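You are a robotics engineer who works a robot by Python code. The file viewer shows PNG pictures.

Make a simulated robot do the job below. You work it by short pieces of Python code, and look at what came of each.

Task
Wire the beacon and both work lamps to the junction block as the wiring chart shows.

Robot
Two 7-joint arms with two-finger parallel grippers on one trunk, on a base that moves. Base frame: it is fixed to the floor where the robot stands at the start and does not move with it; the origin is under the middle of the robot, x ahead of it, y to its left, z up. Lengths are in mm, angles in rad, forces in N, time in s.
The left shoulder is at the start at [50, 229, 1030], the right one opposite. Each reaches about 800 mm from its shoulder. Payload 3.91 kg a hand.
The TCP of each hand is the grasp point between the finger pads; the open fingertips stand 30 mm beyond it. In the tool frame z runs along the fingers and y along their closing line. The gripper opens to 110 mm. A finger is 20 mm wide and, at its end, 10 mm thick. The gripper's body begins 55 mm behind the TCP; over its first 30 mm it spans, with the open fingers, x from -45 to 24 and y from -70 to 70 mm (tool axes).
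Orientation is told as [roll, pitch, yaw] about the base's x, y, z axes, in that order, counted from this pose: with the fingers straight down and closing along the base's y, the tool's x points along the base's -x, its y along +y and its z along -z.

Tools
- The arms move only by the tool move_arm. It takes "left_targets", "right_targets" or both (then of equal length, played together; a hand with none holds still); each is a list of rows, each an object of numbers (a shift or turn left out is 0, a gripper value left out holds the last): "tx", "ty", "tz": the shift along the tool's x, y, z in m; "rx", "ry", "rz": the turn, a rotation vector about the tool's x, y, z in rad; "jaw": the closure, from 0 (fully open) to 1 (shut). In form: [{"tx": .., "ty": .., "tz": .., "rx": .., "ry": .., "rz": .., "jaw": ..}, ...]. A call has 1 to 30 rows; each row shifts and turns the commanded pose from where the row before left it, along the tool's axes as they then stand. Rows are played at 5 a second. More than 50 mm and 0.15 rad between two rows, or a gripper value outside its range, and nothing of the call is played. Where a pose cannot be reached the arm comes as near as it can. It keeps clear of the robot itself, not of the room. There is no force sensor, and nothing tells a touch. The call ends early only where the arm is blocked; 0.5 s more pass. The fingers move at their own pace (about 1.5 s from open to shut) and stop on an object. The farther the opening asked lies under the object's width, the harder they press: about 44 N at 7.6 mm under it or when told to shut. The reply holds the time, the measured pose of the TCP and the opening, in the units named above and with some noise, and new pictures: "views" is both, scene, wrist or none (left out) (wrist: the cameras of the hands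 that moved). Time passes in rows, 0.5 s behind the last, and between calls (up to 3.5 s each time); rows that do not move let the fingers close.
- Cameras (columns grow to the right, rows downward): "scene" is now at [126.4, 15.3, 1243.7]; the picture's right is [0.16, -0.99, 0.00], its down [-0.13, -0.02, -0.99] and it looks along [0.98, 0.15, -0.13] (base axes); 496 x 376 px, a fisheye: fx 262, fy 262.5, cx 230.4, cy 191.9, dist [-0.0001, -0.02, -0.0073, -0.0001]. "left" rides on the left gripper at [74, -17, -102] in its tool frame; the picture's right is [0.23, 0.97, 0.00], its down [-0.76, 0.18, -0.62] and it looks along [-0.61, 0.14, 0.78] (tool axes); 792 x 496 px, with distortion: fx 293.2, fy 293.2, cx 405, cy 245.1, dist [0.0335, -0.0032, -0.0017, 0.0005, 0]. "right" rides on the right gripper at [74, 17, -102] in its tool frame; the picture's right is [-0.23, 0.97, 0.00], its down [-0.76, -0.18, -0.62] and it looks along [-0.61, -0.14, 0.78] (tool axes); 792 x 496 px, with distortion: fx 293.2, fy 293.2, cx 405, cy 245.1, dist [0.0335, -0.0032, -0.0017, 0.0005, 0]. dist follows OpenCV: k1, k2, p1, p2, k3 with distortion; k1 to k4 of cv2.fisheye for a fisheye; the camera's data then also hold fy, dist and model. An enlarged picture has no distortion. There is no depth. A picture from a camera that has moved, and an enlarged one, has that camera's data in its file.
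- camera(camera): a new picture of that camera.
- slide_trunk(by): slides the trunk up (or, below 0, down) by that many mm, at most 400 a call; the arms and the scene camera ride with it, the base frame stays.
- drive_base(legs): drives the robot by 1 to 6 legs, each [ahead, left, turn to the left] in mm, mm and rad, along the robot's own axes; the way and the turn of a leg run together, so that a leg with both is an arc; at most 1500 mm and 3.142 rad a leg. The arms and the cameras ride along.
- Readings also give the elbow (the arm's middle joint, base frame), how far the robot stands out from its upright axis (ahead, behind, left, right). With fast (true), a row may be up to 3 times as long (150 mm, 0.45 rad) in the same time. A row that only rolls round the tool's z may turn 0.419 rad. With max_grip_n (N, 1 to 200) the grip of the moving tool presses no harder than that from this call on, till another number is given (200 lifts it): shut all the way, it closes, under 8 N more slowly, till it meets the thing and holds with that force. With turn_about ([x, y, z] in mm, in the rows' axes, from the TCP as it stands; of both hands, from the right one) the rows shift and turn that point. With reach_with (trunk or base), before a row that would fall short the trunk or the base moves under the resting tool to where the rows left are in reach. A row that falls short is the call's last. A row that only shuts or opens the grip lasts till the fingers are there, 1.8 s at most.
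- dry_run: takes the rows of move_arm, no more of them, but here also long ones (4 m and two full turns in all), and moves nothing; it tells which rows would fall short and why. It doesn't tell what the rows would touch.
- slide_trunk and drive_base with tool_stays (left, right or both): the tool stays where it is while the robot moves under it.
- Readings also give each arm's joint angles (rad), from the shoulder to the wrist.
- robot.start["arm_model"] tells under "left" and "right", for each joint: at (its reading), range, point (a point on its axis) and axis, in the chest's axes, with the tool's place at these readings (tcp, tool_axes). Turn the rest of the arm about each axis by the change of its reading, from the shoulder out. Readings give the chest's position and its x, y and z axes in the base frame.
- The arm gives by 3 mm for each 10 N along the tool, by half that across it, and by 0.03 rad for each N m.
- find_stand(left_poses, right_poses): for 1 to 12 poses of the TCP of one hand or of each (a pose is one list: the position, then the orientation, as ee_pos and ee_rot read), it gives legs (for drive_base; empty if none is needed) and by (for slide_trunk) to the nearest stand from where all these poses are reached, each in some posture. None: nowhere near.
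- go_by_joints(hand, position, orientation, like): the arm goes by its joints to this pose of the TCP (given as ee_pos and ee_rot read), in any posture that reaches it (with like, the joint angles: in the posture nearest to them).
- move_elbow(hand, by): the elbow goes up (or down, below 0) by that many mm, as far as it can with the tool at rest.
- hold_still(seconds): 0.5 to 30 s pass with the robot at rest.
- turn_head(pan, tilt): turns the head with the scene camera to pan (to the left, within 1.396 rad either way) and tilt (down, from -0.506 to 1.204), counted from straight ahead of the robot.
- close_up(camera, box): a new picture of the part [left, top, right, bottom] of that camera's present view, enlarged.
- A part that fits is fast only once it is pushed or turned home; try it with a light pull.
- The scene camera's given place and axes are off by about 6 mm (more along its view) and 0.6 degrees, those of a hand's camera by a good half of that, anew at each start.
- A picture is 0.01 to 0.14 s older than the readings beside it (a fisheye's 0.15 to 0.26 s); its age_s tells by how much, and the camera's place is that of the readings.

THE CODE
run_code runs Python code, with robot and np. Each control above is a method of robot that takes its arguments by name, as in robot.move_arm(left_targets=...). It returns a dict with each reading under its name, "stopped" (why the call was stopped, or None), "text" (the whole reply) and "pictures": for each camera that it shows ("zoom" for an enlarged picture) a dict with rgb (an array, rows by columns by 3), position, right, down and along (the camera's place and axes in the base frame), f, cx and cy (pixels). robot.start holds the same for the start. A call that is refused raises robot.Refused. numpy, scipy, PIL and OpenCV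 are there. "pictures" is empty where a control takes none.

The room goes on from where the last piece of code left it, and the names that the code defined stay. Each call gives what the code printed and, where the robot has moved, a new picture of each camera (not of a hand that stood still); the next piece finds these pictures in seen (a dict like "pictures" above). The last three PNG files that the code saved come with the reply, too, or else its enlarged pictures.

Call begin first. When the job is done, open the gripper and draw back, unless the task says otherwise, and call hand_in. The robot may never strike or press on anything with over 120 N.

Request:
begin()

```text
The code runs in /workdir/runs/start0.
time_s: 0.0
left_ee_pos: [402.4, 108.4, 1186.7]
left_ee_rot: [0.0, -0.001, 0.002]
left_gripper_width: 109.9
left_joint angles: [2.36, 0.403, -1.59, 1.307, -0.902, 2.011, -2.087]
left_elbow: [255.1, 332.9, 1236.9]
right_ee_pos: [298.7, -187.7, 1215.5]
right_ee_rot: [-0.001, -0.001, 0.001]
right_gripper_width: 110.0
right_joint angles: [2.752, 0.675, -1.848, 1.607, -0.616, 2.011, -2.115]
right_elbow: [154.1, -408.5, 1262.4]
trunk travel left (down, up): [-250.0, 253.0]
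robot x, y, heading: [-1.1, 1.2, -0.0]
stands out: [449.0, 295.0, 395.0, 477.0]
chest position: [-0.8, 0.2, 1030.8]
chest axes: [[1.0, 0.0, 0.0], [0.0, 1.0, 0.0], [0.0, 0.0, 1.0]]
head pan, tilt: [0.157, 0.129]
at 0 s; pictures: scene, right, left
```

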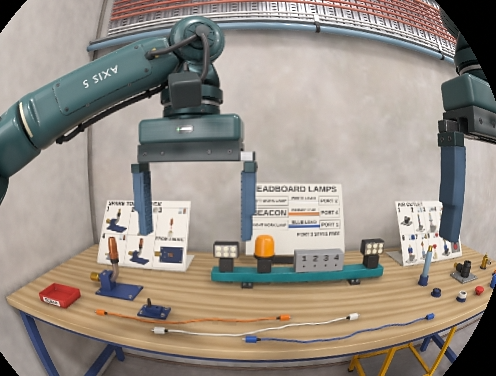

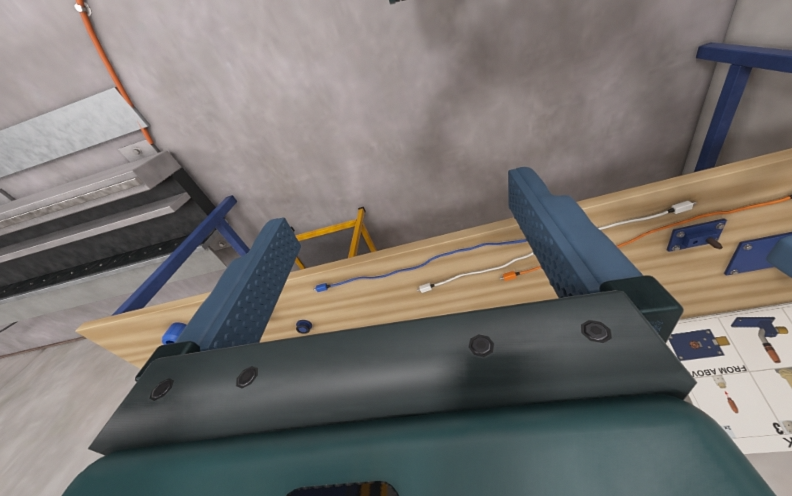

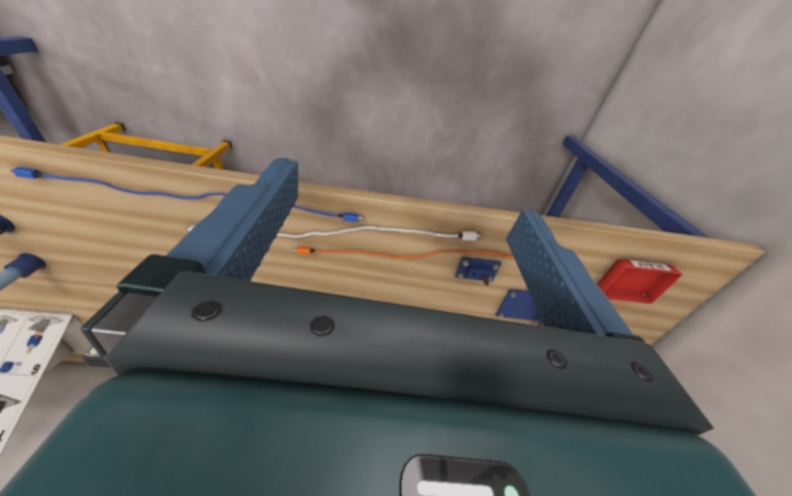

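```python
import time
print(robot.start.keys())
print(robot.start['arm_model'])
for k,v in robot.start['pictures'].items():
    print(k, {a:(b if a!='rgb' else b.shape) for a,b in v.items()})
r=robot.close_up(camera='scene', box=[240,175,360,265])
print(r['text'])
r=robot.close_up(camera='scene', box=[200,220,400,300])
r=robot.close_up(camera='scene', box=[80,280,450,376])
```

```text
dict_keys(['stopped', 'text', 'time_s', 'left_ee_pos', 'left_ee_rot', 'left_gripper_width', 'left_joint angles', 'left_elbow', 'right_ee_pos', 'right_ee_rot', 'right_gripper_width', 'right_joint angles', 'right_elbow', 'trunk travel left (down, up)', 'robot x, y, heading', 'stands out', 'chest position', 'chest axes', 'head pan, tilt', 'pictures', 'arm_model'])
{'left': {'at': [2.36021, 0.40317, -1.58999, 1.3076, -0.90164, 2.00992, -2.08811], 'range': [[-1.15192, 2.96706], [-0.40143, 2.56563], [-2.56563, 2.56563], [0.03491, 2.51327], [-2.86234, 2.86234], [-2.00713, 2.00713], [-3.00197, 3.00197]], 'point': [[50.0, 164.6, 0.0], [50.0, 229.0, 0.0], [110.2, 265.5, 60.7], [256.6, 332.2, 207.7], [310.7, 269.1, 259.8], [402.2, 108.8, 346.7], [402.2, 108.8, 291.7]], 'axis': [[0.0, -1.0, 0.0], [-0.7099, 0.0, 0.7043], [-0.6478, -0.3923, -0.653], [0.7045, 0.0176, -0.7095], [-0.4484, 0.7859, -0.4258], [0.8685, 0.4957, 0.0003], [-0.0006, 0.0004, 1.0]], 'slides': [False, False, False, False, False, False, False], 'tcp': [402.3, 108.7, 156.7], 'tool_axes': [[-1.0, -0.0013, -0.0006], [-0.0013, 1.0, -0.0004], [0.0006, -0.0004, -1.0]]}, 'right': {'at': [2.75273, 0.67457, -1.84761, 1.6078, -0.61558, 2.00992, -2.11604], 'range': [[-1.15192, 2.96706], [-0.40143, 2.56563], [-2.56563, 2.56563], [0.03491, 2.51327], [-2.86234, 2.86234], [-2.00713, 2.00713], [-3.00197, 3.00197]], 'point': [[50.0, -164.6, 0.0], [50.0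, -229.0, 0.0], [77.5, -287.1, 67.2], [151.4, -407.6, 233.1], [202.8, -345.2, 288.7], [298.5, -187.4, 375.4], [298.5, -187.4, 320.4]], 'axis': [[0.0, -1.0, 0.0], [0.9253, 0.0, -0.3792], [0.2961, -0.6246, 0.7227], [-0.8254, 0.2134, 0.5227], [0.4694, 0.7739, 0.4252], [-0.855, 0.5186, 0.0001], [-0.0001, 0.0001, -1.0]], 'slides': [False, False, False, False, False, False, False], 'tcp': [298.5, -187.3, 185.4], 'tool_axes': [[-1.0, 0.0, 0.0001], [0.0, 1.0, 0.0001], [-0.0001, 0.0001, -1.0]]}}
scene {'position': array([ 126.4,   15.3, 1243.7]), 'right': array([ 0.1557, -0.9878,  0.    ]), 'down': array([-0.128 , -0.0202, -0.9916]), 'along': array([ 0.9795,  0.1544, -0.1296]), 'f': 262.0, 'cx': 230.4, 'cy': 191.9, 'fy': 262.5, 'dist': array([-0.0001, -0.02  , -0.0073, -0.0001]), 'model': 'fisheye', 'age_s': 0.21, 'rgb': (376, 496, 3)}
right {'position': array([ 224.4, -170.3, 1318.3]), 'right': array([0.2278, 0.9737, 0.0011]), 'down': array([ 0.7605, -0.1786,  0.6242]), 'along': array([ 0.608 , -0.1413, -0.7812]), 'f': 293.2, 'cx': 405.0, 'cy': 245.1, 'fy': 293.2, 'dist': array([ 0.0335, -0.0032, -0.0017,  0.0005,  0.    ]), 'model': 'radial', 'age_s': 0.028, 'rgb': (496, 792, 3)}
left {'position': array([ 328.7,   91.1, 1290.2]), 'right': array([-0.2284,  0.9735, -0.0013]), 'down': array([0.7606, 0.1793, 0.624 ]), 'along': array([ 0.6077,  0.1415, -0.7814]), 'f': 293.2, 'cx': 405.0, 'cy': 245.1, 'fy': 293.2, 'dist': array([ 0.0335, -0.0032, -0.0017,  0.0005,  0.    ]), 'model': 'radial', 'age_s': 0.023, 'rgb': (496, 792, 3)}
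3.64 times; it has an f, cx and cy of its own
at 0 s; pictures: 002_zoom.png, 003_zoom.png, 004_zoom.png
```

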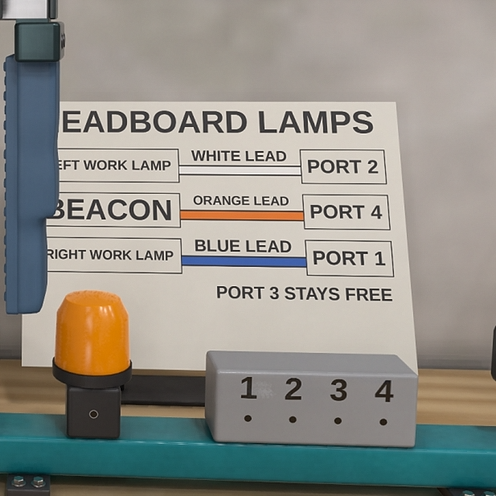

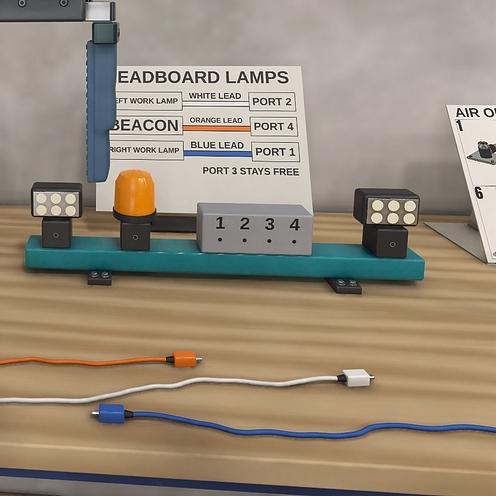

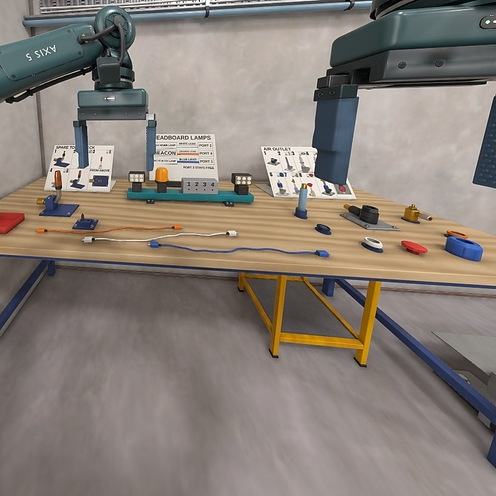

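```python
import cv2, json, pickle
from PIL import Image
from scipy.spatial.transform import Rotation as Rot
np.set_printoptions(precision=2, suppress=True, linewidth=150)
def save(p, name):
    Image.fromarray(p['rgb'] if isinstance(p,dict) else p).save(name)
r=robot.turn_head(pan=0.0, tilt=0.45)
print(r['text'])
S0=r['pictures']['scene']
print({a:b for a,b in S0.items() if a!='rgb'})
```

```text
time_s: 1.2
left_ee_pos: [402.4, 108.4, 1186.7]
left_ee_rot: [0.0, -0.001, 0.002]
left_gripper_width: 109.9
left_joint angles: [2.36, 0.403, -1.59, 1.307, -0.902, 2.011, -2.087]
left_elbow: [255.1, 332.9, 1236.9]
right_ee_pos: [298.7, -187.7, 1215.5]
right_ee_rot: [-0.001, -0.001, 0.001]
right_gripper_width: 110.0
right_joint angles: [2.752, 0.674, -1.848, 1.607, -0.616, 2.011, -2.115]
right_elbow: [154.1, -408.5, 1262.4]
trunk travel left (down, up): [-250.0, 253.0]
robot x, y, heading: [-1.1, 1.2, -0.0]
stands out: [449.0, 295.0, 395.0, 477.0]
chest position: [-0.8, 0.2, 1030.8]
chest axes: [[1.0, 0.0, 0.0], [0.0, 1.0, 0.0], [0.0, 0.0, 1.0]]
head pan, tilt: [0.002, 0.449]
{'position': array([ 126.5,    0.2, 1212.2]), 'right': array([ 0., -1.,  0.]), 'down': array([-0.43, -0.  , -0.9 ]), 'along': array([ 0.9 ,  0.  , -0.43]), 'f': 262.0, 'cx': 230.4, 'cy': 191.9, 'fy': 262.5, 'dist': array([-0.  , -0.02, -0.01, -0.  ]), 'model': 'fisheye', 'age_s': 0.185}
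at 1 s; pictures: scene
```

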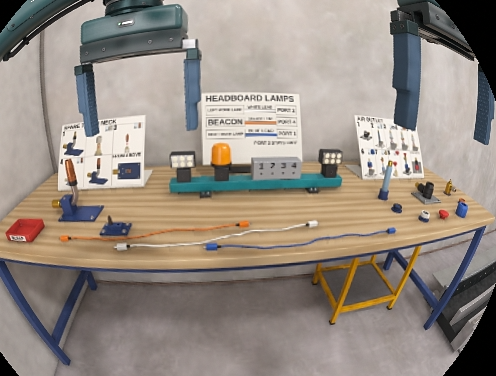

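```python
Z={}
def zoom(cam, box, name=None):
    r=robot.close_up(camera=cam, box=[int(round(b)) for b in box])
    p=r['pictures']['zoom']
    if name: Z[name]=p
    return p
p=zoom('scene',[195,85,315,205],'a_chart')
print({a:b for a,b in p.items() if a!='rgb'}, p['rgb'].shape)
p=zoom('scene',[160,125,245,210],'a_left')
p=zoom('scene',[250,125,345,210],'a_right')
```

```text
{'position': array([ 126.5,    0.2, 1212.2]), 'right': array([ 0., -1.,  0.]), 'down': array([-0.43, -0.  , -0.9 ]), 'along': array([ 0.9 ,  0.  , -0.43]), 'f': 990.6, 'cx': 142.8, 'cy': 444.7, 'age_s': 0.185} (496, 496, 3)
at 1 s; pictures: 007_zoom.png, 008_zoom.png, 009_zoom.png
```

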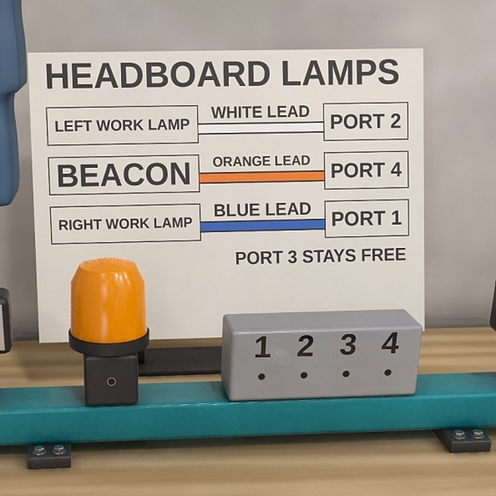

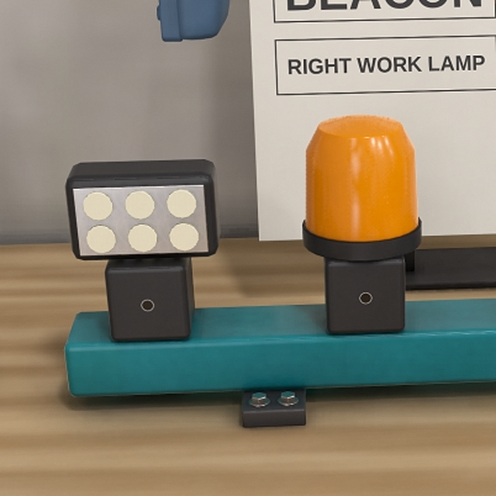

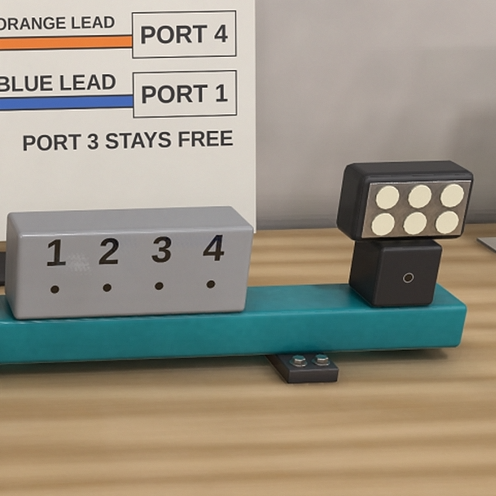

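```python
p=zoom('scene',[50,200,140,280],'a_pl1')
p=zoom('scene',[195,200,325,280],'a_pl2')
p=zoom('scene',[350,190,430,270],'a_pl3')
```

```text
at 1 s; pictures: 010_zoom.png, 011_zoom.png, 012_zoom.png
```

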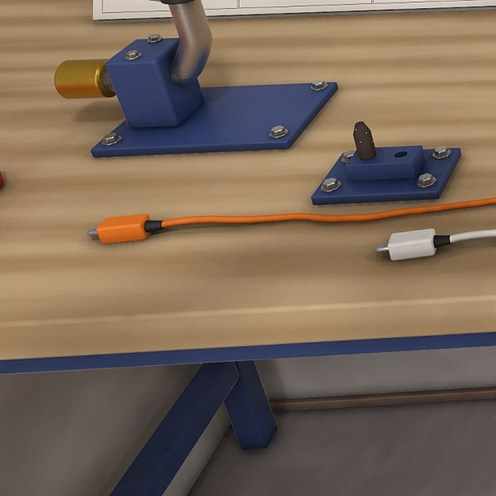

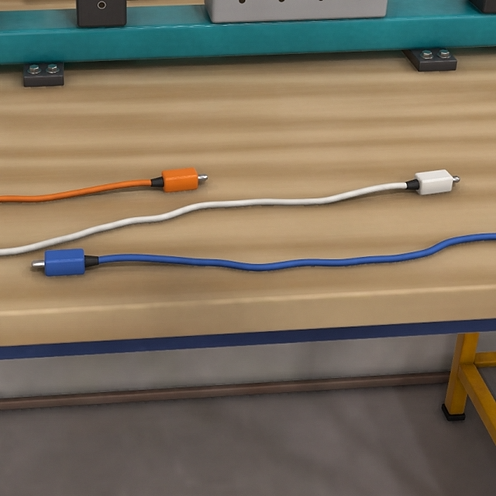

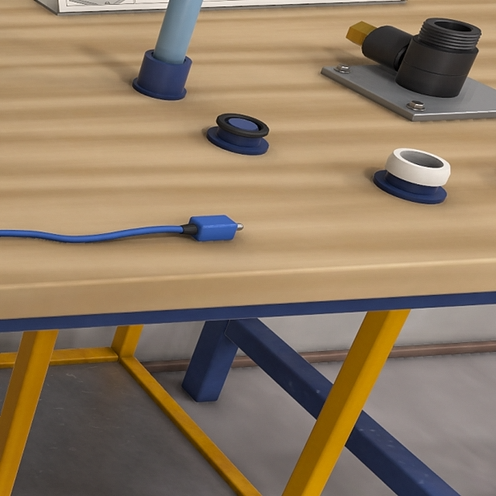

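```python
def ray(p, uv):
    uv=np.array(uv,float).reshape(1,1,2)
    K=np.array([[p['f'],0,p['cx']],[0,p.get('fy',p['f']),p['cy']],[0,0,1]])
    m=p.get('model')
    if m=='fisheye':
        n=cv2.fisheye.undistortPoints(uv,K,np.array(p['dist'],float))[0,0]
    elif m=='radial':
        n=cv2.undistortPointsIter(uv,K,np.array(p['dist'],float),None,None,(3,100,1e-9))[0,0]
    else:
        n=np.array([(uv[0,0,0]-p['cx'])/p['f'],(uv[0,0,1]-p['cy'])/p.get('fy',p['f'])])
    d=n[0]*np.array(p['right'])+n[1]*np.array(p['down'])+np.array(p['along'])
    return np.array(p['position'],float), d/np.linalg.norm(d)
def proj(p, X):
    X=np.array(X,float).reshape(-1,3)-p['position']
    c=np.stack([X@p['right'],X@p['down'],X@p['along']],1)
    K=np.array([[p['f'],0,p['cx']],[0,p.get('fy',p['f']),p['cy']],[0,0,1]])
    m=p.get('model')
    if m=='fisheye':
        u=cv2.fisheye.projectPoints(c.reshape(-1,1,3),np.zeros(3),np.zeros(3),K,np.array(p['dist'],float))[0][:,0]
    else:
        u=cv2.projectPoints(c,np.zeros(3),np.zeros(3),K,np.array(p['dist'],float) if m=='radial' else None)[0][:,0]
    return u[0] if len(u)==1 else u
def tri(*obs):
    A=np.zeros((3,3));b=np.zeros(3);rs=[]
    for p,uv in obs:
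        o,d=ray(p,uv);M=np.eye(3)-np.outer(d,d);A+=M;b+=M@o;rs.append((o,M))
    X=np.linalg.solve(A,b)
    return X,[round(float(np.linalg.norm(M@(X-o))),2) for o,M in rs]
def onz(p,uv,z):
    o,d=ray(p,uv);return o+d*(z-o[2])/d[2]
def onx(p,uv,x):
    o,d=ray(p,uv);return o+d*(x-o[0])/d[0]
P0=robot.start['pictures']
print('blueR',tri((S0,(392,231)),(P0['left'],(25,173)),(P0['right'],(321,288))))
print('blueL',tri((S0,(212,247)),(P0['left'],(351,216))))
print('whiteL',tri((S0,(121,247)),(P0['left'],(469,236)),(P0['right'],(681,207))))
print('whiteR',tri((S0,(312,223)),(P0['right'],(425,288))))
print('orangeR',tri((S0,(243,225)),(P0['left'],(304,250)),(P0['right'],(508,276))))
```

```text
blueR (array([ 716.47, -508.99,  792.38]), [2.61, 2.94, 4.61])
blueL (array([675.04,  53.73, 784.86]), [4.48, 4.48])
whiteL (array([672.43, 311.29, 779.48]), [3.61, 3.28, 3.92])
whiteR (array([ 784.51, -248.55,  790.66]), [1.72, 1.72])
orangeR (array([795.62, -35.82, 780.01]), [1.91, 3.12, 4.49])
at 1 s; pictures: none, as the robot has not moved
```

```python
zt=778
for n,uv in dict(edge1=(230,263),edge2=(100,267),edge3=(400,245),footL=(202,198),footR=(314,194),chartL=(203,164),chartR=(301,163),blk=(116,230),blk2=(130,222),blk3=(100,236),big=(82,215),big2=(103,208),ring=(397,209),post=(384,197),wring=(424,218),orL=(65,238),orR=(243,225),whL=(121,247),whR=(312,223),blL=(212,247),blR=(392,231)).items():
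    print(n,onz(S0,uv,zt))
for n,uv in dict(L=(147,305),B=(365,298)).items():
    print(n,ray(Z['a_left'],uv))
```

```text
edge1 [621.51   1.91 778.  ]
edge2 [581.16 337.52 778.  ]
edge3 [ 656.95 -514.64  778.  ]
footL [975.9  105.24 778.  ]
footR [1009.  -323.4  778. ]
chartL [1344.15  137.41  778.  ]
chartR [1369.05 -360.67  778.  ]
blk [754.7  356.55 778.  ]
blk2 [803.69 325.   778.  ]
blk3 [717.94 398.29 778.  ]
big [836.76 531.68 778.  ]
big2 [891.41 466.86 778.  ]
ring [ 876.74 -640.66  778.  ]
post [ 979.55 -635.93  778.  ]
wring [ 800.33 -734.57  778.  ]
orL [692.82 521.95 778.  ]
orR [796.05 -37.14 778.  ]
whL [671.54 307.92 778.  ]
whR [ 801.83 -256.6   778.  ]
blL [686.57  50.5  778.  ]
blR [ 734.01 -527.59  778.  ]
L (array([ 126.5,    0.2, 1212.2]), array([ 0.91,  0.18, -0.37]))
B (array([ 126.5,    0.2, 1212.2]), array([ 0.93,  0.03, -0.38]))
at 1 s; pictures: none, as the robot has not moved
```

```python
r=robot.turn_head(pan=0.0, tilt=1.1)
S1=r['pictures']['scene']
save(cv2.resize(S1['rgb'],None,fx=2,fy=2,interpolation=cv2.INTER_CUBIC),'v.png')
print(S1['position'])
for uv in [(330,170),(390,150)]:
    print(onz(S0,(332,322),0),onz(S0,(391,308),0))
```

```text
[  95.1    0.1 1157.3]
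[ 954.67 -571.9     0.  ] [ 979.2  -999.66    0.  ]
[ 954.67 -571.9     0.  ] [ 979.2  -999.66    0.  ]
at 3 s; pictures: scene, v.png
```

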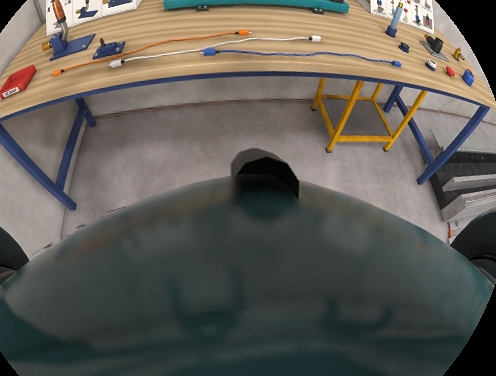

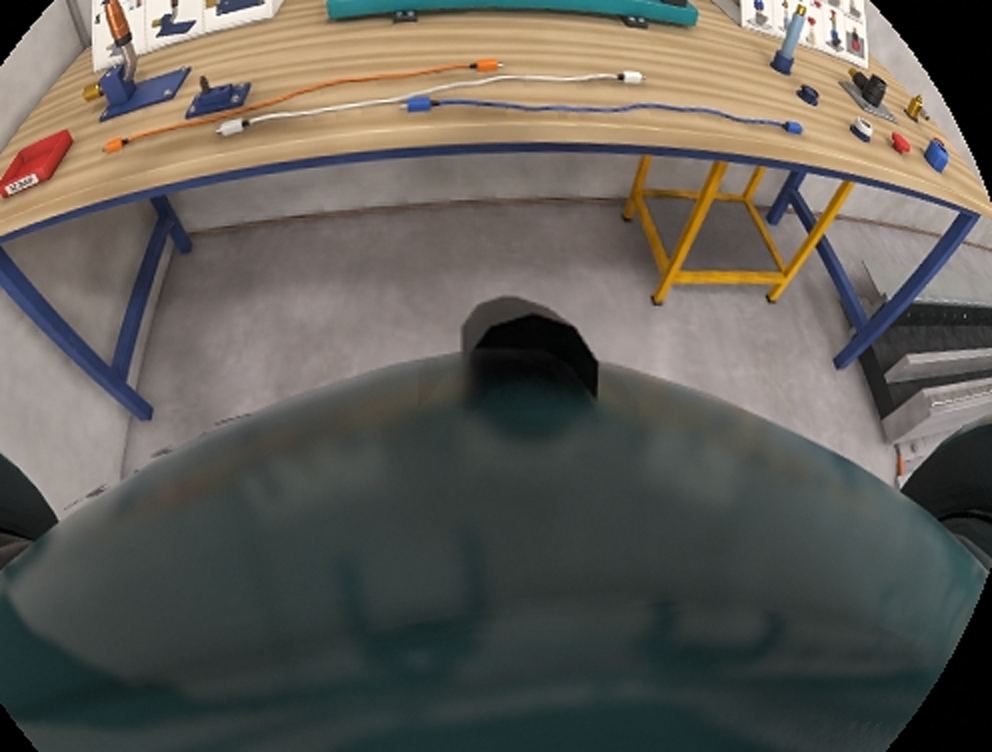

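```python
R0=np.diag([-1.,1,-1])
def rpy2R(rpy): return Rot.from_euler('xyz',rpy).as_matrix()@R0
def R2rpy(R): return Rot.from_matrix(R@R0).as_euler('xyz')
ST={}
def upd(r):
    for k,v in r.items():
        if k not in('pictures','text'): ST[k]=v
    return r
upd(r)
def pose(h): return np.array(ST[h+'_ee_pos'],float), rpy2R(ST[h+'_ee_rot'])
AM=robot.start['arm_model']
def fk(h,q,full=False):
    m=AM[h];R=np.eye(3);t=np.zeros(3);pts=[];ax=[]
    for i in range(7):
        a=np.array(m['axis'][i]);a=a/np.linalg.norm(a);p=np.array(m['point'][i])
        pts.append(R@p+t);ax.append(R@a)
        Ri=Rot.from_rotvec(a*(q[i]-m['at'][i])).as_matrix()
        t=t+R@(p-Ri@p);R=R@Ri
    P=R@np.array(m['tcp'])+t;RR=R@np.array(m['tool_axes']).T
    return (P,RR,np.array(pts),np.array(ax)) if full else (P,RR)
def ik(h,P,R,q0,it=100):
    rg=np.array(AM[h]['range']);q=np.array(q0,float);mid=rg.mean(1)
    for k in range(it):
        p,r_,pts,ax=fk(h,q,True)
        e=np.r_[(P-p)/300,Rot.from_matrix(R@r_.T).as_rotvec()]
        J=np.r_[np.cross(ax,p-pts).T/300,ax.T]
        Ji=J.T@np.linalg.inv(J@J.T+1e-3*np.eye(6))
        g=-((q-mid)/((rg[:,1]-rg[:,0])/2))**7*0.1
        dq=Ji@e+(np.eye(7)-Ji@J)@g
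        dq*=min(1,0.3/(np.abs(dq).max()+1e-9))
        q=np.clip(q+dq,rg[:,0],rg[:,1])
        if np.linalg.norm(e)<1e-4 and k>15:break
    return q,np.linalg.norm(e),np.minimum(q-rg[:,0],rg[:,1]-q).min()
for h in ['left','right']:
    print(fk(h,ST[h+'_joint angles'],True)[2])
def toolR(yaw,tilt,flip=False):
    # fingers lean toward heading 'yaw' by tilt from straight down; camera behind (or ahead if flip)
    R=Rot.from_euler('z',yaw).as_matrix()@Rot.from_euler('y',-tilt).as_matrix()@R0
    if flip: R=R@np.diag([-1.,-1,1])
    return R
print(toolR(0,0.5))
def P6(P,R): return [float(x) for x in np.r_[P,R2rpy(R)]]
r=robot.find_stand(left_poses=[P6([990,180,850],toolR(0.085,0.6)),P6([1000,30,850],toolR(0.085,0.6)),P6([686,50,790],toolR(1.57,0.6))],right_poses=[P6([1020,-400,850],toolR(0.085,0.6)),P6([1000,-130,850],toolR(0.085,0.6)),P6([796,-37,790],toolR(-1.57,0.6))])
print(r['text'])
```

```text
[[ 50.   164.6    0.  ]
 [ 50.   229.     0.  ]
 [110.22 265.49  60.69]
 [256.66 332.15 207.67]
 [310.79 269.08 259.78]
 [402.35 108.84 346.71]
 [402.33 108.88 291.71]]
[[  50.   -164.6     0.  ]
 [  50.   -229.      0.  ]
 [  77.54 -287.13   67.16]
 [ 151.55 -407.71  232.95]
 [ 203.05 -345.41  288.57]
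 [ 298.95 -187.77  375.34]
 [ 298.89 -187.78  320.34]]
[[-0.88  0.    0.48]
 [ 0.    1.    0.  ]
 [-0.48  0.   -0.88]]
legs: [[450.0, 0.0, 0.0]]
by: 0.0
at 3 s; pictures: scene
```

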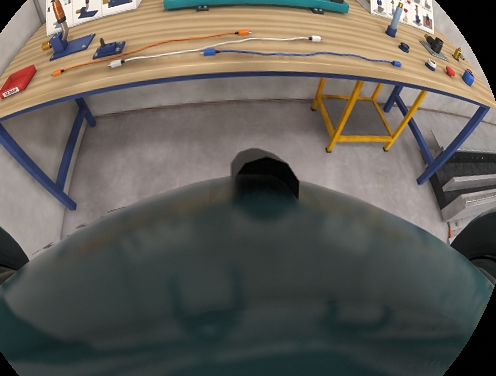

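```python
from scipy.spatial.transform import Slerp
def mkrows(P,R,wps,step=35,astep=0.12):
    rows=[]
    for (P1,R1) in wps:
        P1=np.array(P1,float)
        rv=Rot.from_matrix(R.T@R1).as_rotvec()
        n=int(max(1,np.ceil(np.linalg.norm(P1-P)/step),np.ceil(np.linalg.norm(rv)/astep)))
        dR=Rot.from_rotvec(rv/n).as_matrix();dP=(P1-P)/n
        for i in range(n):
            t=R.T@dP/1000
            rows.append(dict(tx=float(t[0]),ty=float(t[1]),tz=float(t[2]),rx=float(rv[0]/n),ry=float(rv[1]/n),rz=float(rv[2]/n)))
            R=R@dR
        P=P1
    return rows
def brief(h):
    print(h,'pos',ST[h+'_ee_pos'],'rot',ST[h+'_ee_rot'],'w',ST[h+'_gripper_width'],'q',ST[h+'_joint angles'],'elb',ST[h+'_elbow'],'stop',ST.get('stopped'))
def play(h,rows,views=None,**kw):
    for i in range(0,len(rows),30):
        a={h+'_targets':rows[i:i+30]}
        if views and i+30>=len(rows): a['views']=views
        r=upd(robot.move_arm(**a,**kw))
        if r['stopped']:
            print('STOPPED',r['stopped']);break
        extra=[l for l in r['text'].split('\n') if l and not any(l.startswith(k) for k in ST)]
        if extra: print('NOTE',extra)
    return r
def goto(h,P,R,step=35,astep=0.12,jaw=None,views=None,**kw):
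    P0_,R0_=pose(h)
    rows=mkrows(P0_,R0_,[(P,R)],step,astep)
    if jaw is not None: rows[0]['jaw']=jaw
    return play(h,rows,views,**kw)
def dry(h,wps):
    P0_,R0_=pose(h)
    rows=mkrows(P0_,R0_,wps,400,0.8)
    r=robot.dry_run(**{h+'_targets':rows});print(r['text']);return r
def shot(c): return robot.camera(camera=c)['pictures'][c]
dry('right',[([330,-230,1120],toolR(0,-0.0))])
r=goto('right',[330,-200,1080],toolR(0,-0.25),views='wrist')
brief('right');print(ST['stands out'])
```

```text
every row is in reach
right pos [329.4, -199.8, 1078.2] rot [-0.003, 0.247, 0.001] w 110.0 q [2.499, 0.784, -1.967, 1.84, -0.679, 1.84, -2.129] elb [196.3, -434.1, 1213.7] stop None
[449.0, 295.0, 395.0, 504.0]
at 4 s; pictures: scene, right
```

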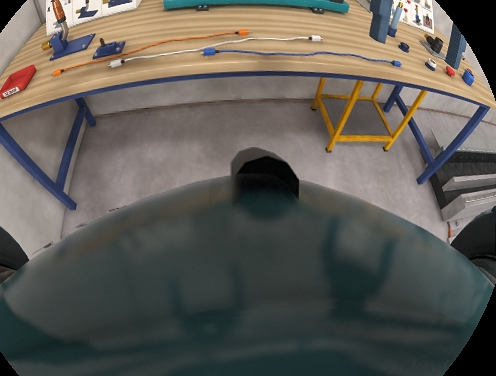

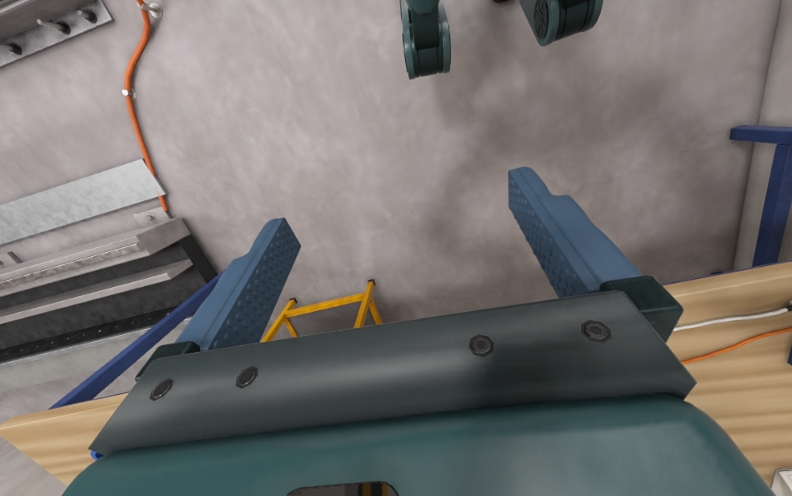

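```python
A1=r['pictures']['right']
r=goto('right',[330,-260,950],toolR(0,-0.55),views='wrist')
brief('right');A2=r['pictures']['right']
```

```text
right pos [329.8, -260.1, 951.5] rot [0.01, 0.555, 0.006] w 110.0 q [2.253, 0.923, -2.173, 1.888, -0.794, 1.803, -2.307] elb [212.8, -465.4, 1148.8] stop None
at 5 s; pictures: scene, right
```

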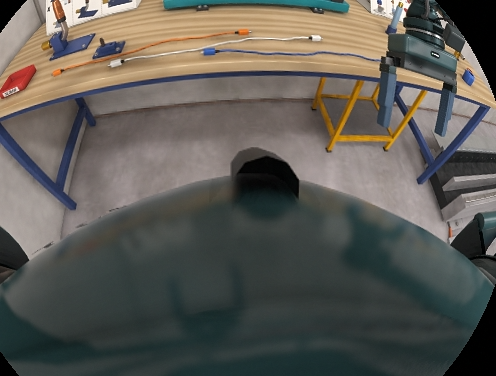

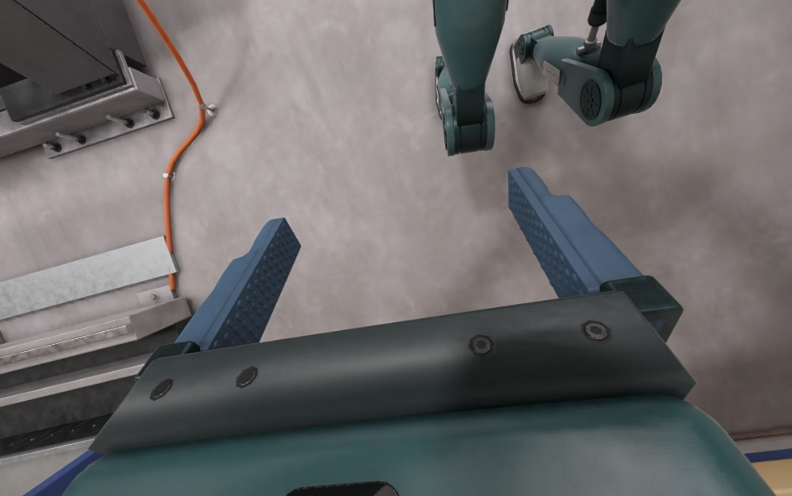

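```python
print(tri((A1,(430,76)),(A2,(471,153))), tri((A1,(570,36)),(A2,(626,118))))
r=goto('right',[330,-300,1100],toolR(0,0.2))
brief('right')
r=goto('left',[330,300,1100],toolR(0,0.2))
brief('left');print(ST['stands out'])
r=upd(robot.turn_head(pan=0.0,tilt=0.5))
r=upd(robot.drive_base(legs=[[250,0,0]]))
print(r['text']);S2=r['pictures']['scene']
```

```text
(array([ 215.7 , -152.39,  380.62]), [0.58, 0.58]) (array([216.67, 157.17, 390.53]), [3.03, 3.03])
right pos [329.2, -298.0, 1100.4] rot [0.0, -0.2, -0.002] w 110.0 q [2.712, 1.152, -1.957, 2.018, -1.028, 1.852, -2.272] elb [117.0, -503.5, 1155.6] stop None
left pos [328.3, 299.6, 1099.4] rot [-0.004, -0.203, -0.005] w 109.9 q [2.597, 1.18, -1.822, 2.026, -1.054, 1.89, -2.253] elb [125.2, 507.5, 1145.6] stop None
[362.0, 295.0, 574.0, 573.0]
time_s: 12.4
left_ee_pos: [579.7, 299.2, 1100.6]
left_ee_rot: [-0.001, -0.2, -0.001]
left_gripper_width: 109.9
left_joint angles: [2.597, 1.176, -1.822, 2.023, -1.052, 1.89, -2.251]
left_elbow: [378.6, 503.5, 1146.1]
right_ee_pos: [580.3, -298.2, 1100.7]
right_ee_rot: [-0.002, -0.198, -0.002]
right_gripper_width: 110.0
right_joint angles: [2.71, 1.154, -1.958, 2.019, -1.03, 1.85, -2.271]
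right_elbow: [364.5, -502.4, 1159.3]
trunk travel left (down, up): [-251.0, 252.0]
robot x, y, heading: [246.1, -0.7, 0.001]
stands out: [362.0, 295.0, 574.0, 573.0]
chest position: [250.2, 0.4, 1030.4]
chest axes: [[1.0, 0.0, 0.0002], [0.0, 1.0, 0.0], [-0.0002, 0.0, 1.0]]
head pan, tilt: [0.002, 0.501]
at 12 s; pictures: scene, right, left
```

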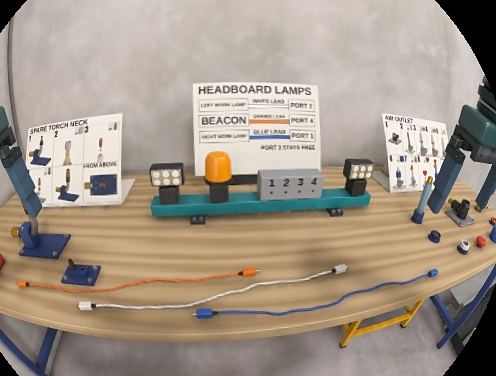

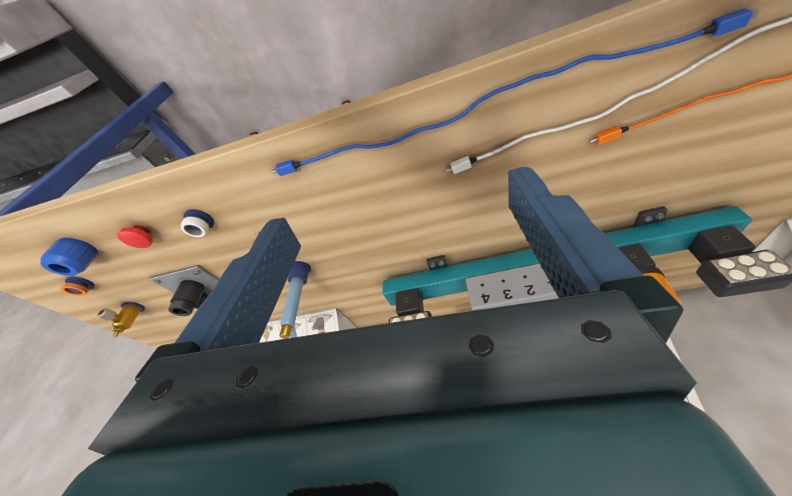

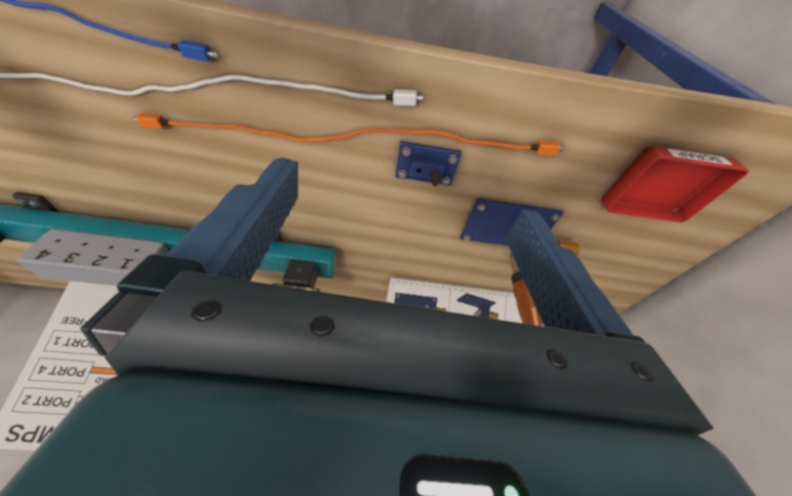

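```python
B=dict(seen)
print('lampL',tri((S2,(168.5,195)),(B['left'],(300,270)),(B['right'],(728,239))))
print('beacon',tri((S2,(219,193)),(B['right'],(634,255))))
print('lampR',tri((S2,(360,188)),(B['right'],(406,300))))
print('p4',tri((S2,(314,191)),(B['left'],(58,241)),(B['right'],(482,285))))
print('p1',tri((S2,(271,193)),(B['left'],(135,251))))
print('orL',tri((S2,(22,284)),(B['left'],(548,148))))
print('orR',tri((S2,(249,272)),(B['left'],(150,121)),(B['right'],(608,135))))
print('whL',tri((S2,(86,306)),(B['left'],(404,97))))
print('whR',tri((S2,(339,269)),(B['right'],(460,165))))
print('blL',tri((S2,(204,313)),(B['left'],(194,51)),(B['right'],(732,22))))
print('blR',tri((S2,(433,273)),(B['right'],(286,168))))
p=zoom('right',[440,145,490,185])
p=zoom('right',[700,0,765,45])
p=zoom('left',[380,75,435,120])
```

```text
lampL (array([980.47, 171.85, 870.64]), [4.38, 2.83, 4.83])
beacon (array([978.62,  31.21, 877.55]), [1.94, 1.94])
lampR (array([1013.1 , -386.68,  876.94]), [3.16, 3.16])
p4 (array([1007.08, -231.61,  870.67]), [5.53, 2.19, 5.52])
p1 (array([ 998.46, -110.2 ,  867.78]), [2.92, 2.92])
orL (array([680.12, 527.76, 777.57]), [1.95, 1.95])
orR (array([769.51, -35.49, 802.7 ]), [4.9, 1.66, 4.69])
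whL (array([656.22, 301.33, 784.95]), [1.06, 1.06])
whR (array([ 765.27, -242.24,  802.06]), [3.47, 3.47])
blL (array([660.75,  53.05, 803.8 ]), [5.53, 1.96, 5.2])
blR (array([ 702.92, -497.85,  804.94]), [3.26, 3.26])
at 12 s; pictures: 027_zoom.png, 028_zoom.png, 029_zoom.png
```

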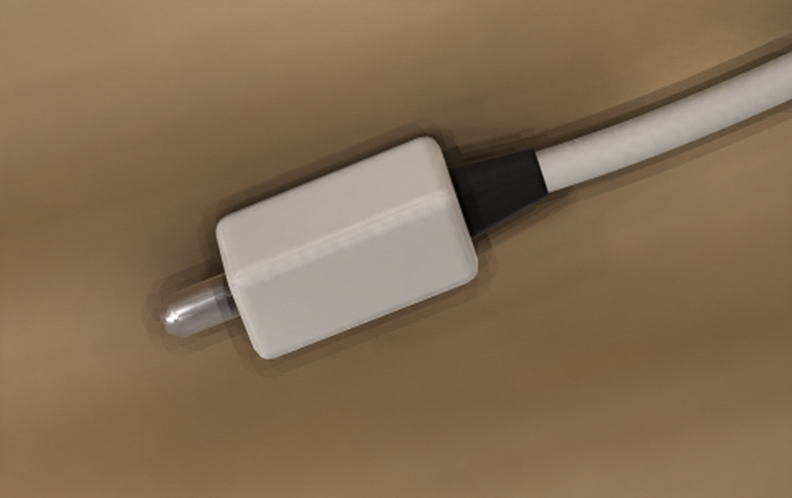

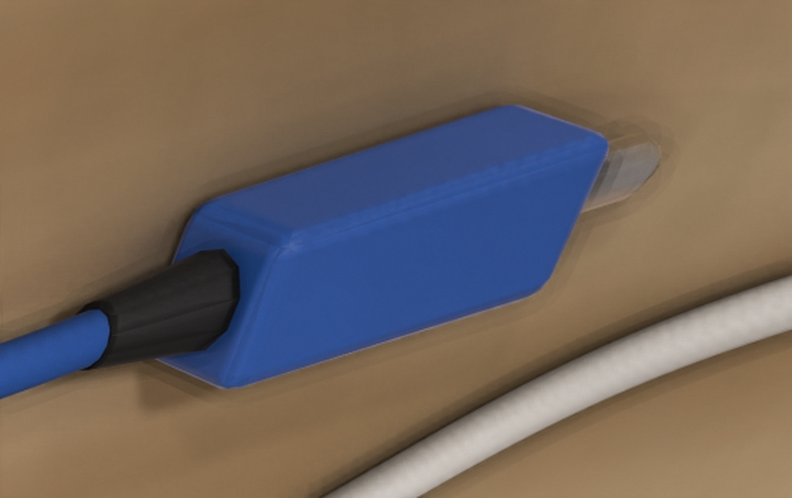

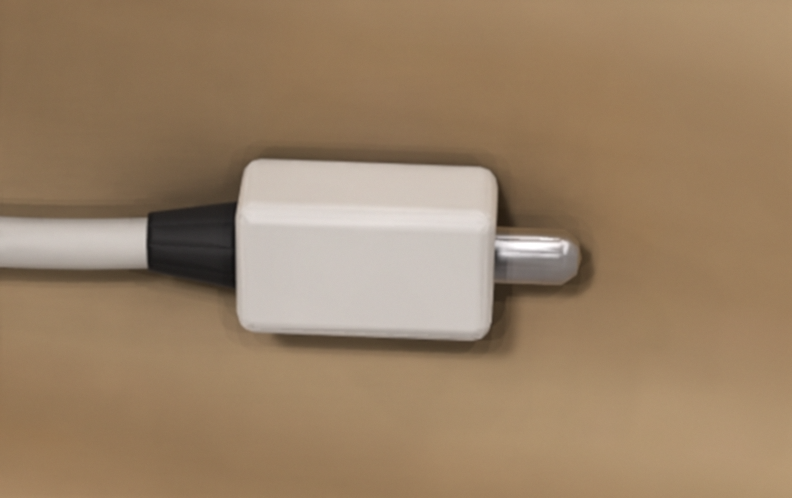

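```python
for i in range(5):
    r=upd(robot.hold_still(seconds=0.5))
    print(ST['left_ee_pos'],ST['left_ee_rot'],ST['right_ee_pos'],ST['right_ee_rot'],ST['chest position'],ST['robot x, y, heading'])
np.set_printoptions(precision=4)
for i in range(2):
  for h in ['left','right']:
    rr=robot.camera(camera=h);p=rr['pictures'][h];P,R=pose(h)
    print(list(rr.keys()))
    print(h,p['position'],R.T@(p['position']-P),R.T@p['right'],R.T@p['down'],R.T@p['along'])
np.set_printoptions(precision=2)
```

```text
[579.6, 299.9, 1099.6] [-0.001, -0.2, -0.001] [579.8, -298.1, 1100.8] [-0.002, -0.198, -0.002] [250.1, 0.3, 1032.0] [250.5, -4.1, -0.008]
[579.7, 299.9, 1099.6] [-0.001, -0.2, -0.001] [579.9, -298.1, 1100.8] [-0.002, -0.198, -0.002] [250.2, 0.3, 1032.0] [250.6, -4.1, -0.008]
[579.6, 299.9, 1099.6] [-0.001, -0.2, -0.001] [579.9, -298.1, 1100.8] [-0.002, -0.198, -0.002] [250.1, 0.3, 1032.0] [250.5, -4.1, -0.008]
[579.6, 299.9, 1099.6] [-0.001, -0.2, -0.001] [579.9, -298.1, 1100.8] [-0.002, -0.198, -0.002] [250.1, 0.3, 1032.0] [250.5, -4.1, -0.008]
[579.6, 299.9, 1099.6] [-0.001, -0.2, -0.001] [579.9, -298.1, 1100.8] [-0.002, -0.198, -0.002] [250.1, 0.3, 1032.0] [250.5, -4.1, -0.008]
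['stopped', 'text', 'taken', 'pictures']
left [ 486.3  281.8 1185.8] [  74.2971  -18.2963 -102.9957] [0.2271 0.9738 0.002 ] [-0.762   0.179  -0.6223] [-0.6064  0.1398  0.7827]
['stopped', 'text', 'taken', 'pictures']
right [ 486.9 -279.9 1186.1] [  74.4392   17.8101 -101.9703] [-0.2258  0.9741 -0.0003] [-0.7627 -0.1769 -0.6221] [-0.6061 -0.1402  0.7829]
['stopped', 'text', 'taken', 'pictures']
left [ 486.3  281.8 1185.8] [  74.2971  -18.2963 -102.9957] [0.2271 0.9738 0.002 ] [-0.762   0.179  -0.6223] [-0.6064  0.1398  0.7827]
['stopped', 'text', 'taken', 'pictures']
right [ 486.9 -279.9 1186.1] [  74.4392   17.8101 -101.9703] [-0.2258  0.9741 -0.0003] [-0.7627 -0.1769 -0.6221] [-0.6061 -0.1402  0.7829]
at 15 s; pictures: scene
```

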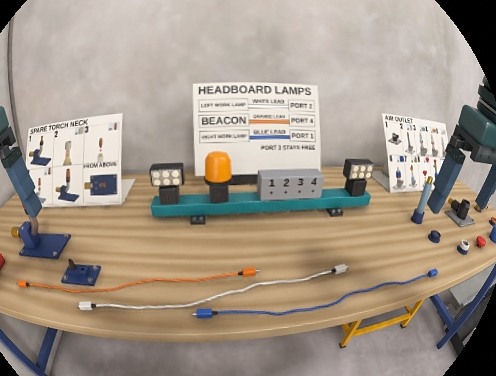

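```python
rng=np.random.default_rng(0)
def best_ik(h,P,R,chest,n=6,q0=None):
    rg=np.array(AM[h]['range']);out=[]
    for i in range(n):
        qq=np.array(ST[h+'_joint angles']) if q0 is None else np.array(q0)
        if i>0: qq=np.r_[qq[:4]+rng.normal(0,0.3,4),rng.uniform(rg[4:,0],rg[4:,1])*0.8]
        q,e,m=ik(h,np.array(P)-chest,R,qq,60)
        if e<2e-3: out.append((m,q))
    out.sort(key=lambda a:-a[0]);return out
t0=time.time()
jobs=dict(orR=([770,-35,826],-1.57),p4=([975,-232,895],0.06),whR=([765,-242,826],-1.4),p2=([970,-150,895],0.06),blR=([703,-498,826],-1.5),lampR=([985,-387,895],0.06),
 whL=([656,301,826],1.6),lampL=([950,172,895],0.06),orL=([750,250,826],1.8),beacon=([955,31,895],0.06),blL=([660,53,826],1.6),p1=([968,-110,895],0.06))
for n,(P,yaw) in jobs.items():
    for h in ['left','right']:
        if (h=='left' and P[1]<-200) or (h=='right' and P[1]>200): continue
        o=best_ik(h,P,toolR(yaw,0.5,True),np.array([300,0,1130.]),4)
        print(n,h,[(round(m,2),q) for m,q in o[:1]])
print(time.time()-t0)
```

```text
orR left [(np.float64(0.73), array([ 1.44,  0.34, -1.84,  1.5 , -1.42,  0.8 , -0.51]))]
orR right [(np.float64(0.18), array([ 1.48, -0.02, -1.92,  1.2 , -1.69,  1.69,  2.82]))]
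p4 right [(np.float64(0.68), array([ 1.61,  0.54, -1.89,  1.12, -1.7 ,  0.89,  0.63]))]
whR right [(np.float64(0.4), array([ 1.67,  0.55, -2.16,  1.71,  1.31, -1.46, -0.51]))]
p2 left []
p2 right [(np.float64(0.66), array([ 1.61,  0.39, -1.88,  1.12,  1.37, -0.94, -2.34]))]
blR right [(np.float64(0.51), array([ 1.6 ,  1.29, -2.05,  1.79,  1.02, -1.38, -0.98]))]
lampR right [(np.float64(0.82), array([ 1.41,  0.71, -1.48,  0.85, -1.7 ,  0.98,  0.1 ]))]
whL left [(np.float64(0.36), array([ 1.68,  0.86, -2.2 ,  2.1 ,  1.21, -1.55, -0.23]))]
lampL left [(np.float64(0.62), array([ 1.65,  0.46, -1.94,  1.25, -1.83,  0.97,  1.01]))]
lampL right []
orL left [(np.float64(0.17), array([ 1.36,  0.64, -1.72,  1.63, -1.91,  1.79,  2.83]))]
beacon left [(np.float64(0.47), array([ 1.64,  0.07, -1.98,  0.98,  1.4 , -1.01, -2.03]))]
beacon right [(np.float64(0.28), array([ 1.64, -0.12, -2.07,  0.8 , -1.58,  0.94,  0.97]))]
blL left [(np.float64(0.23), array([ 1.44,  0.12, -1.87,  1.7 ,  1.43, -1.77,  0.07]))]
blL right [(np.float64(0.42), array([ 1.68,  0.26, -2.15,  1.88, -1.65,  0.52,  0.02]))]
p1 left []
p1 right [(np.float64(0.51), array([ 1.69,  0.26, -2.06,  1.08,  1.5 , -0.87, -2.26]))]
3.4625344276428223
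at 15 s; pictures: none, as the robot has not moved
```

```python
r=upd(robot.slide_trunk(by=60))
brief('right');print(ST['chest position'],ST['stands out'])
dry('right',[([760,-200,980],toolR(0.1,0.6))])
r=goto('right',[760,-200,980],toolR(0.1,0.6),views='wrist');brief('right')
p=r['pictures']['right']
SK=dict(lampL=[980,172,872],beacon=[985,31,872],p1=[998,-110,872],p2=[1001,-150,872],p3=[1004,-190,872],p4=[1007,-231,872],lampR=[1013,-387,872])
for k,v in SK.items(): print(k,proj(p,v))
```

```text
right pos [579.2, -297.7, 1159.9] rot [-0.002, -0.197, -0.003] w 110.0 q [2.714, 1.154, -1.963, 2.019, -1.028, 1.85, -2.272] elb [369.3, -503.8, 1214.0] stop None
[251.4, -0.3, 1089.8] [362.0, 295.0, 574.0, 573.0]
every row is in reach
right pos [758.8, -199.3, 979.9] rot [-0.002, -0.598, 0.1] w 110.0 q [2.164, 0.85, -2.14, 2.026, -1.826, 1.011, -1.986] elb [488.5, -450.7, 1205.2] stop None
lampL [725.46 161.23]
beacon [595.67 184.24]
p1 [477.91 207.26]
p2 [447.15 213.01]
p3 [417.23 218.57]
p4 [387.32 224.08]
lampR [277.14 242.63]
at 18 s; pictures: scene, right, left
```

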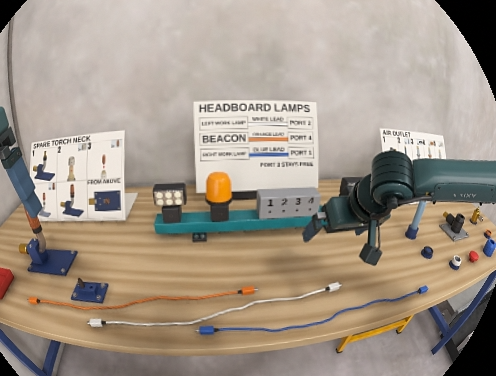

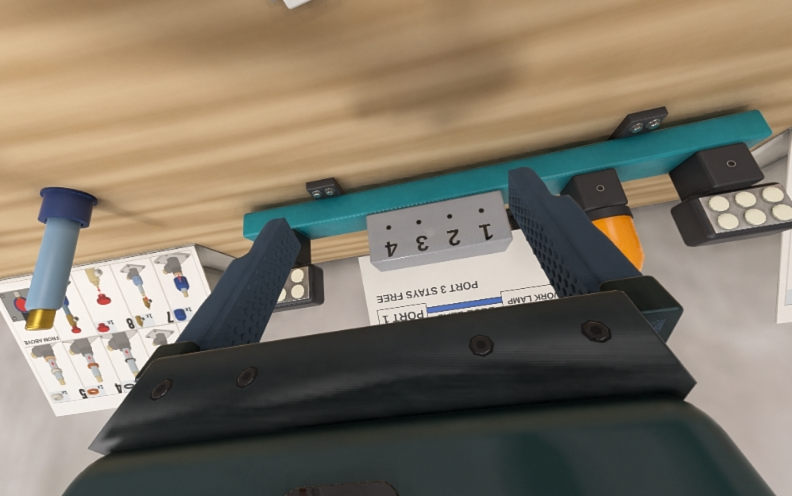

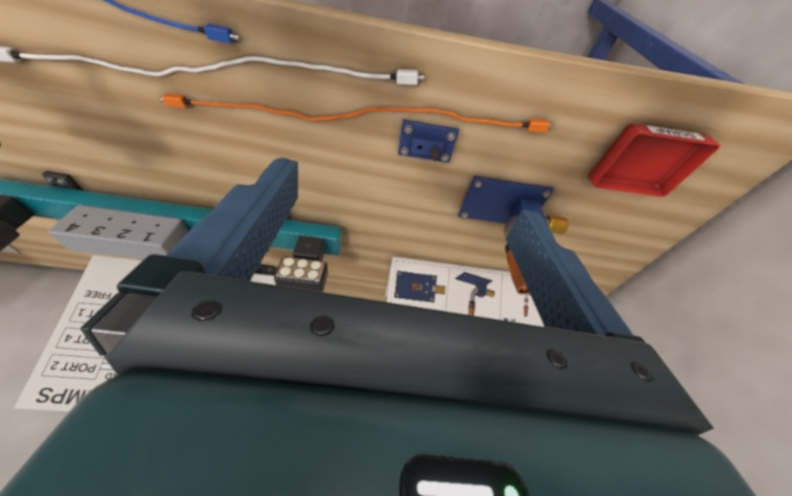

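```python
p=zoom('right',[370,180,502,262],'r1_ports')
print({a:b for a,b in p.items() if a!='rgb'})
p=zoom('right',[580,175,620,200],'r1_b')
print({a:b for a,b in p.items() if a!='rgb'})
p=zoom('right',[375,215,405,240],'r1_p4')
print({a:b for a,b in p.items() if a!='rgb'},p['rgb'].shape)
```

```text
{'position': array([ 640.5, -194. , 1023.4]), 'right': array([0.09, 0.99, 0.13]), 'down': array([ 0.3 , -0.15,  0.94]), 'along': array([ 0.95, -0.04, -0.31]), 'f': 1764.0, 'cx': 210.4, 'cy': 393.3, 'age_s': 0.034}
{'position': array([ 640.5, -194. , 1023.4]), 'right': array([0.09, 0.99, 0.13]), 'down': array([ 0.3 , -0.15,  0.94]), 'along': array([ 0.95, -0.04, -0.31]), 'f': 4731.6, 'cx': -2698.6, 'cy': 1160.4, 'age_s': 0.034}
{'position': array([ 640.5, -194. , 1023.4]), 'right': array([0.09, 0.99, 0.13]), 'down': array([ 0.3 , -0.15,  0.94]), 'along': array([ 0.95, -0.04, -0.31]), 'f': 4731.6, 'cx': 638.0, 'cy': 532.6, 'age_s': 0.034} (498, 792, 3)
at 18 s; pictures: 044_zoom.png, 045_zoom.png, 046_zoom.png
```

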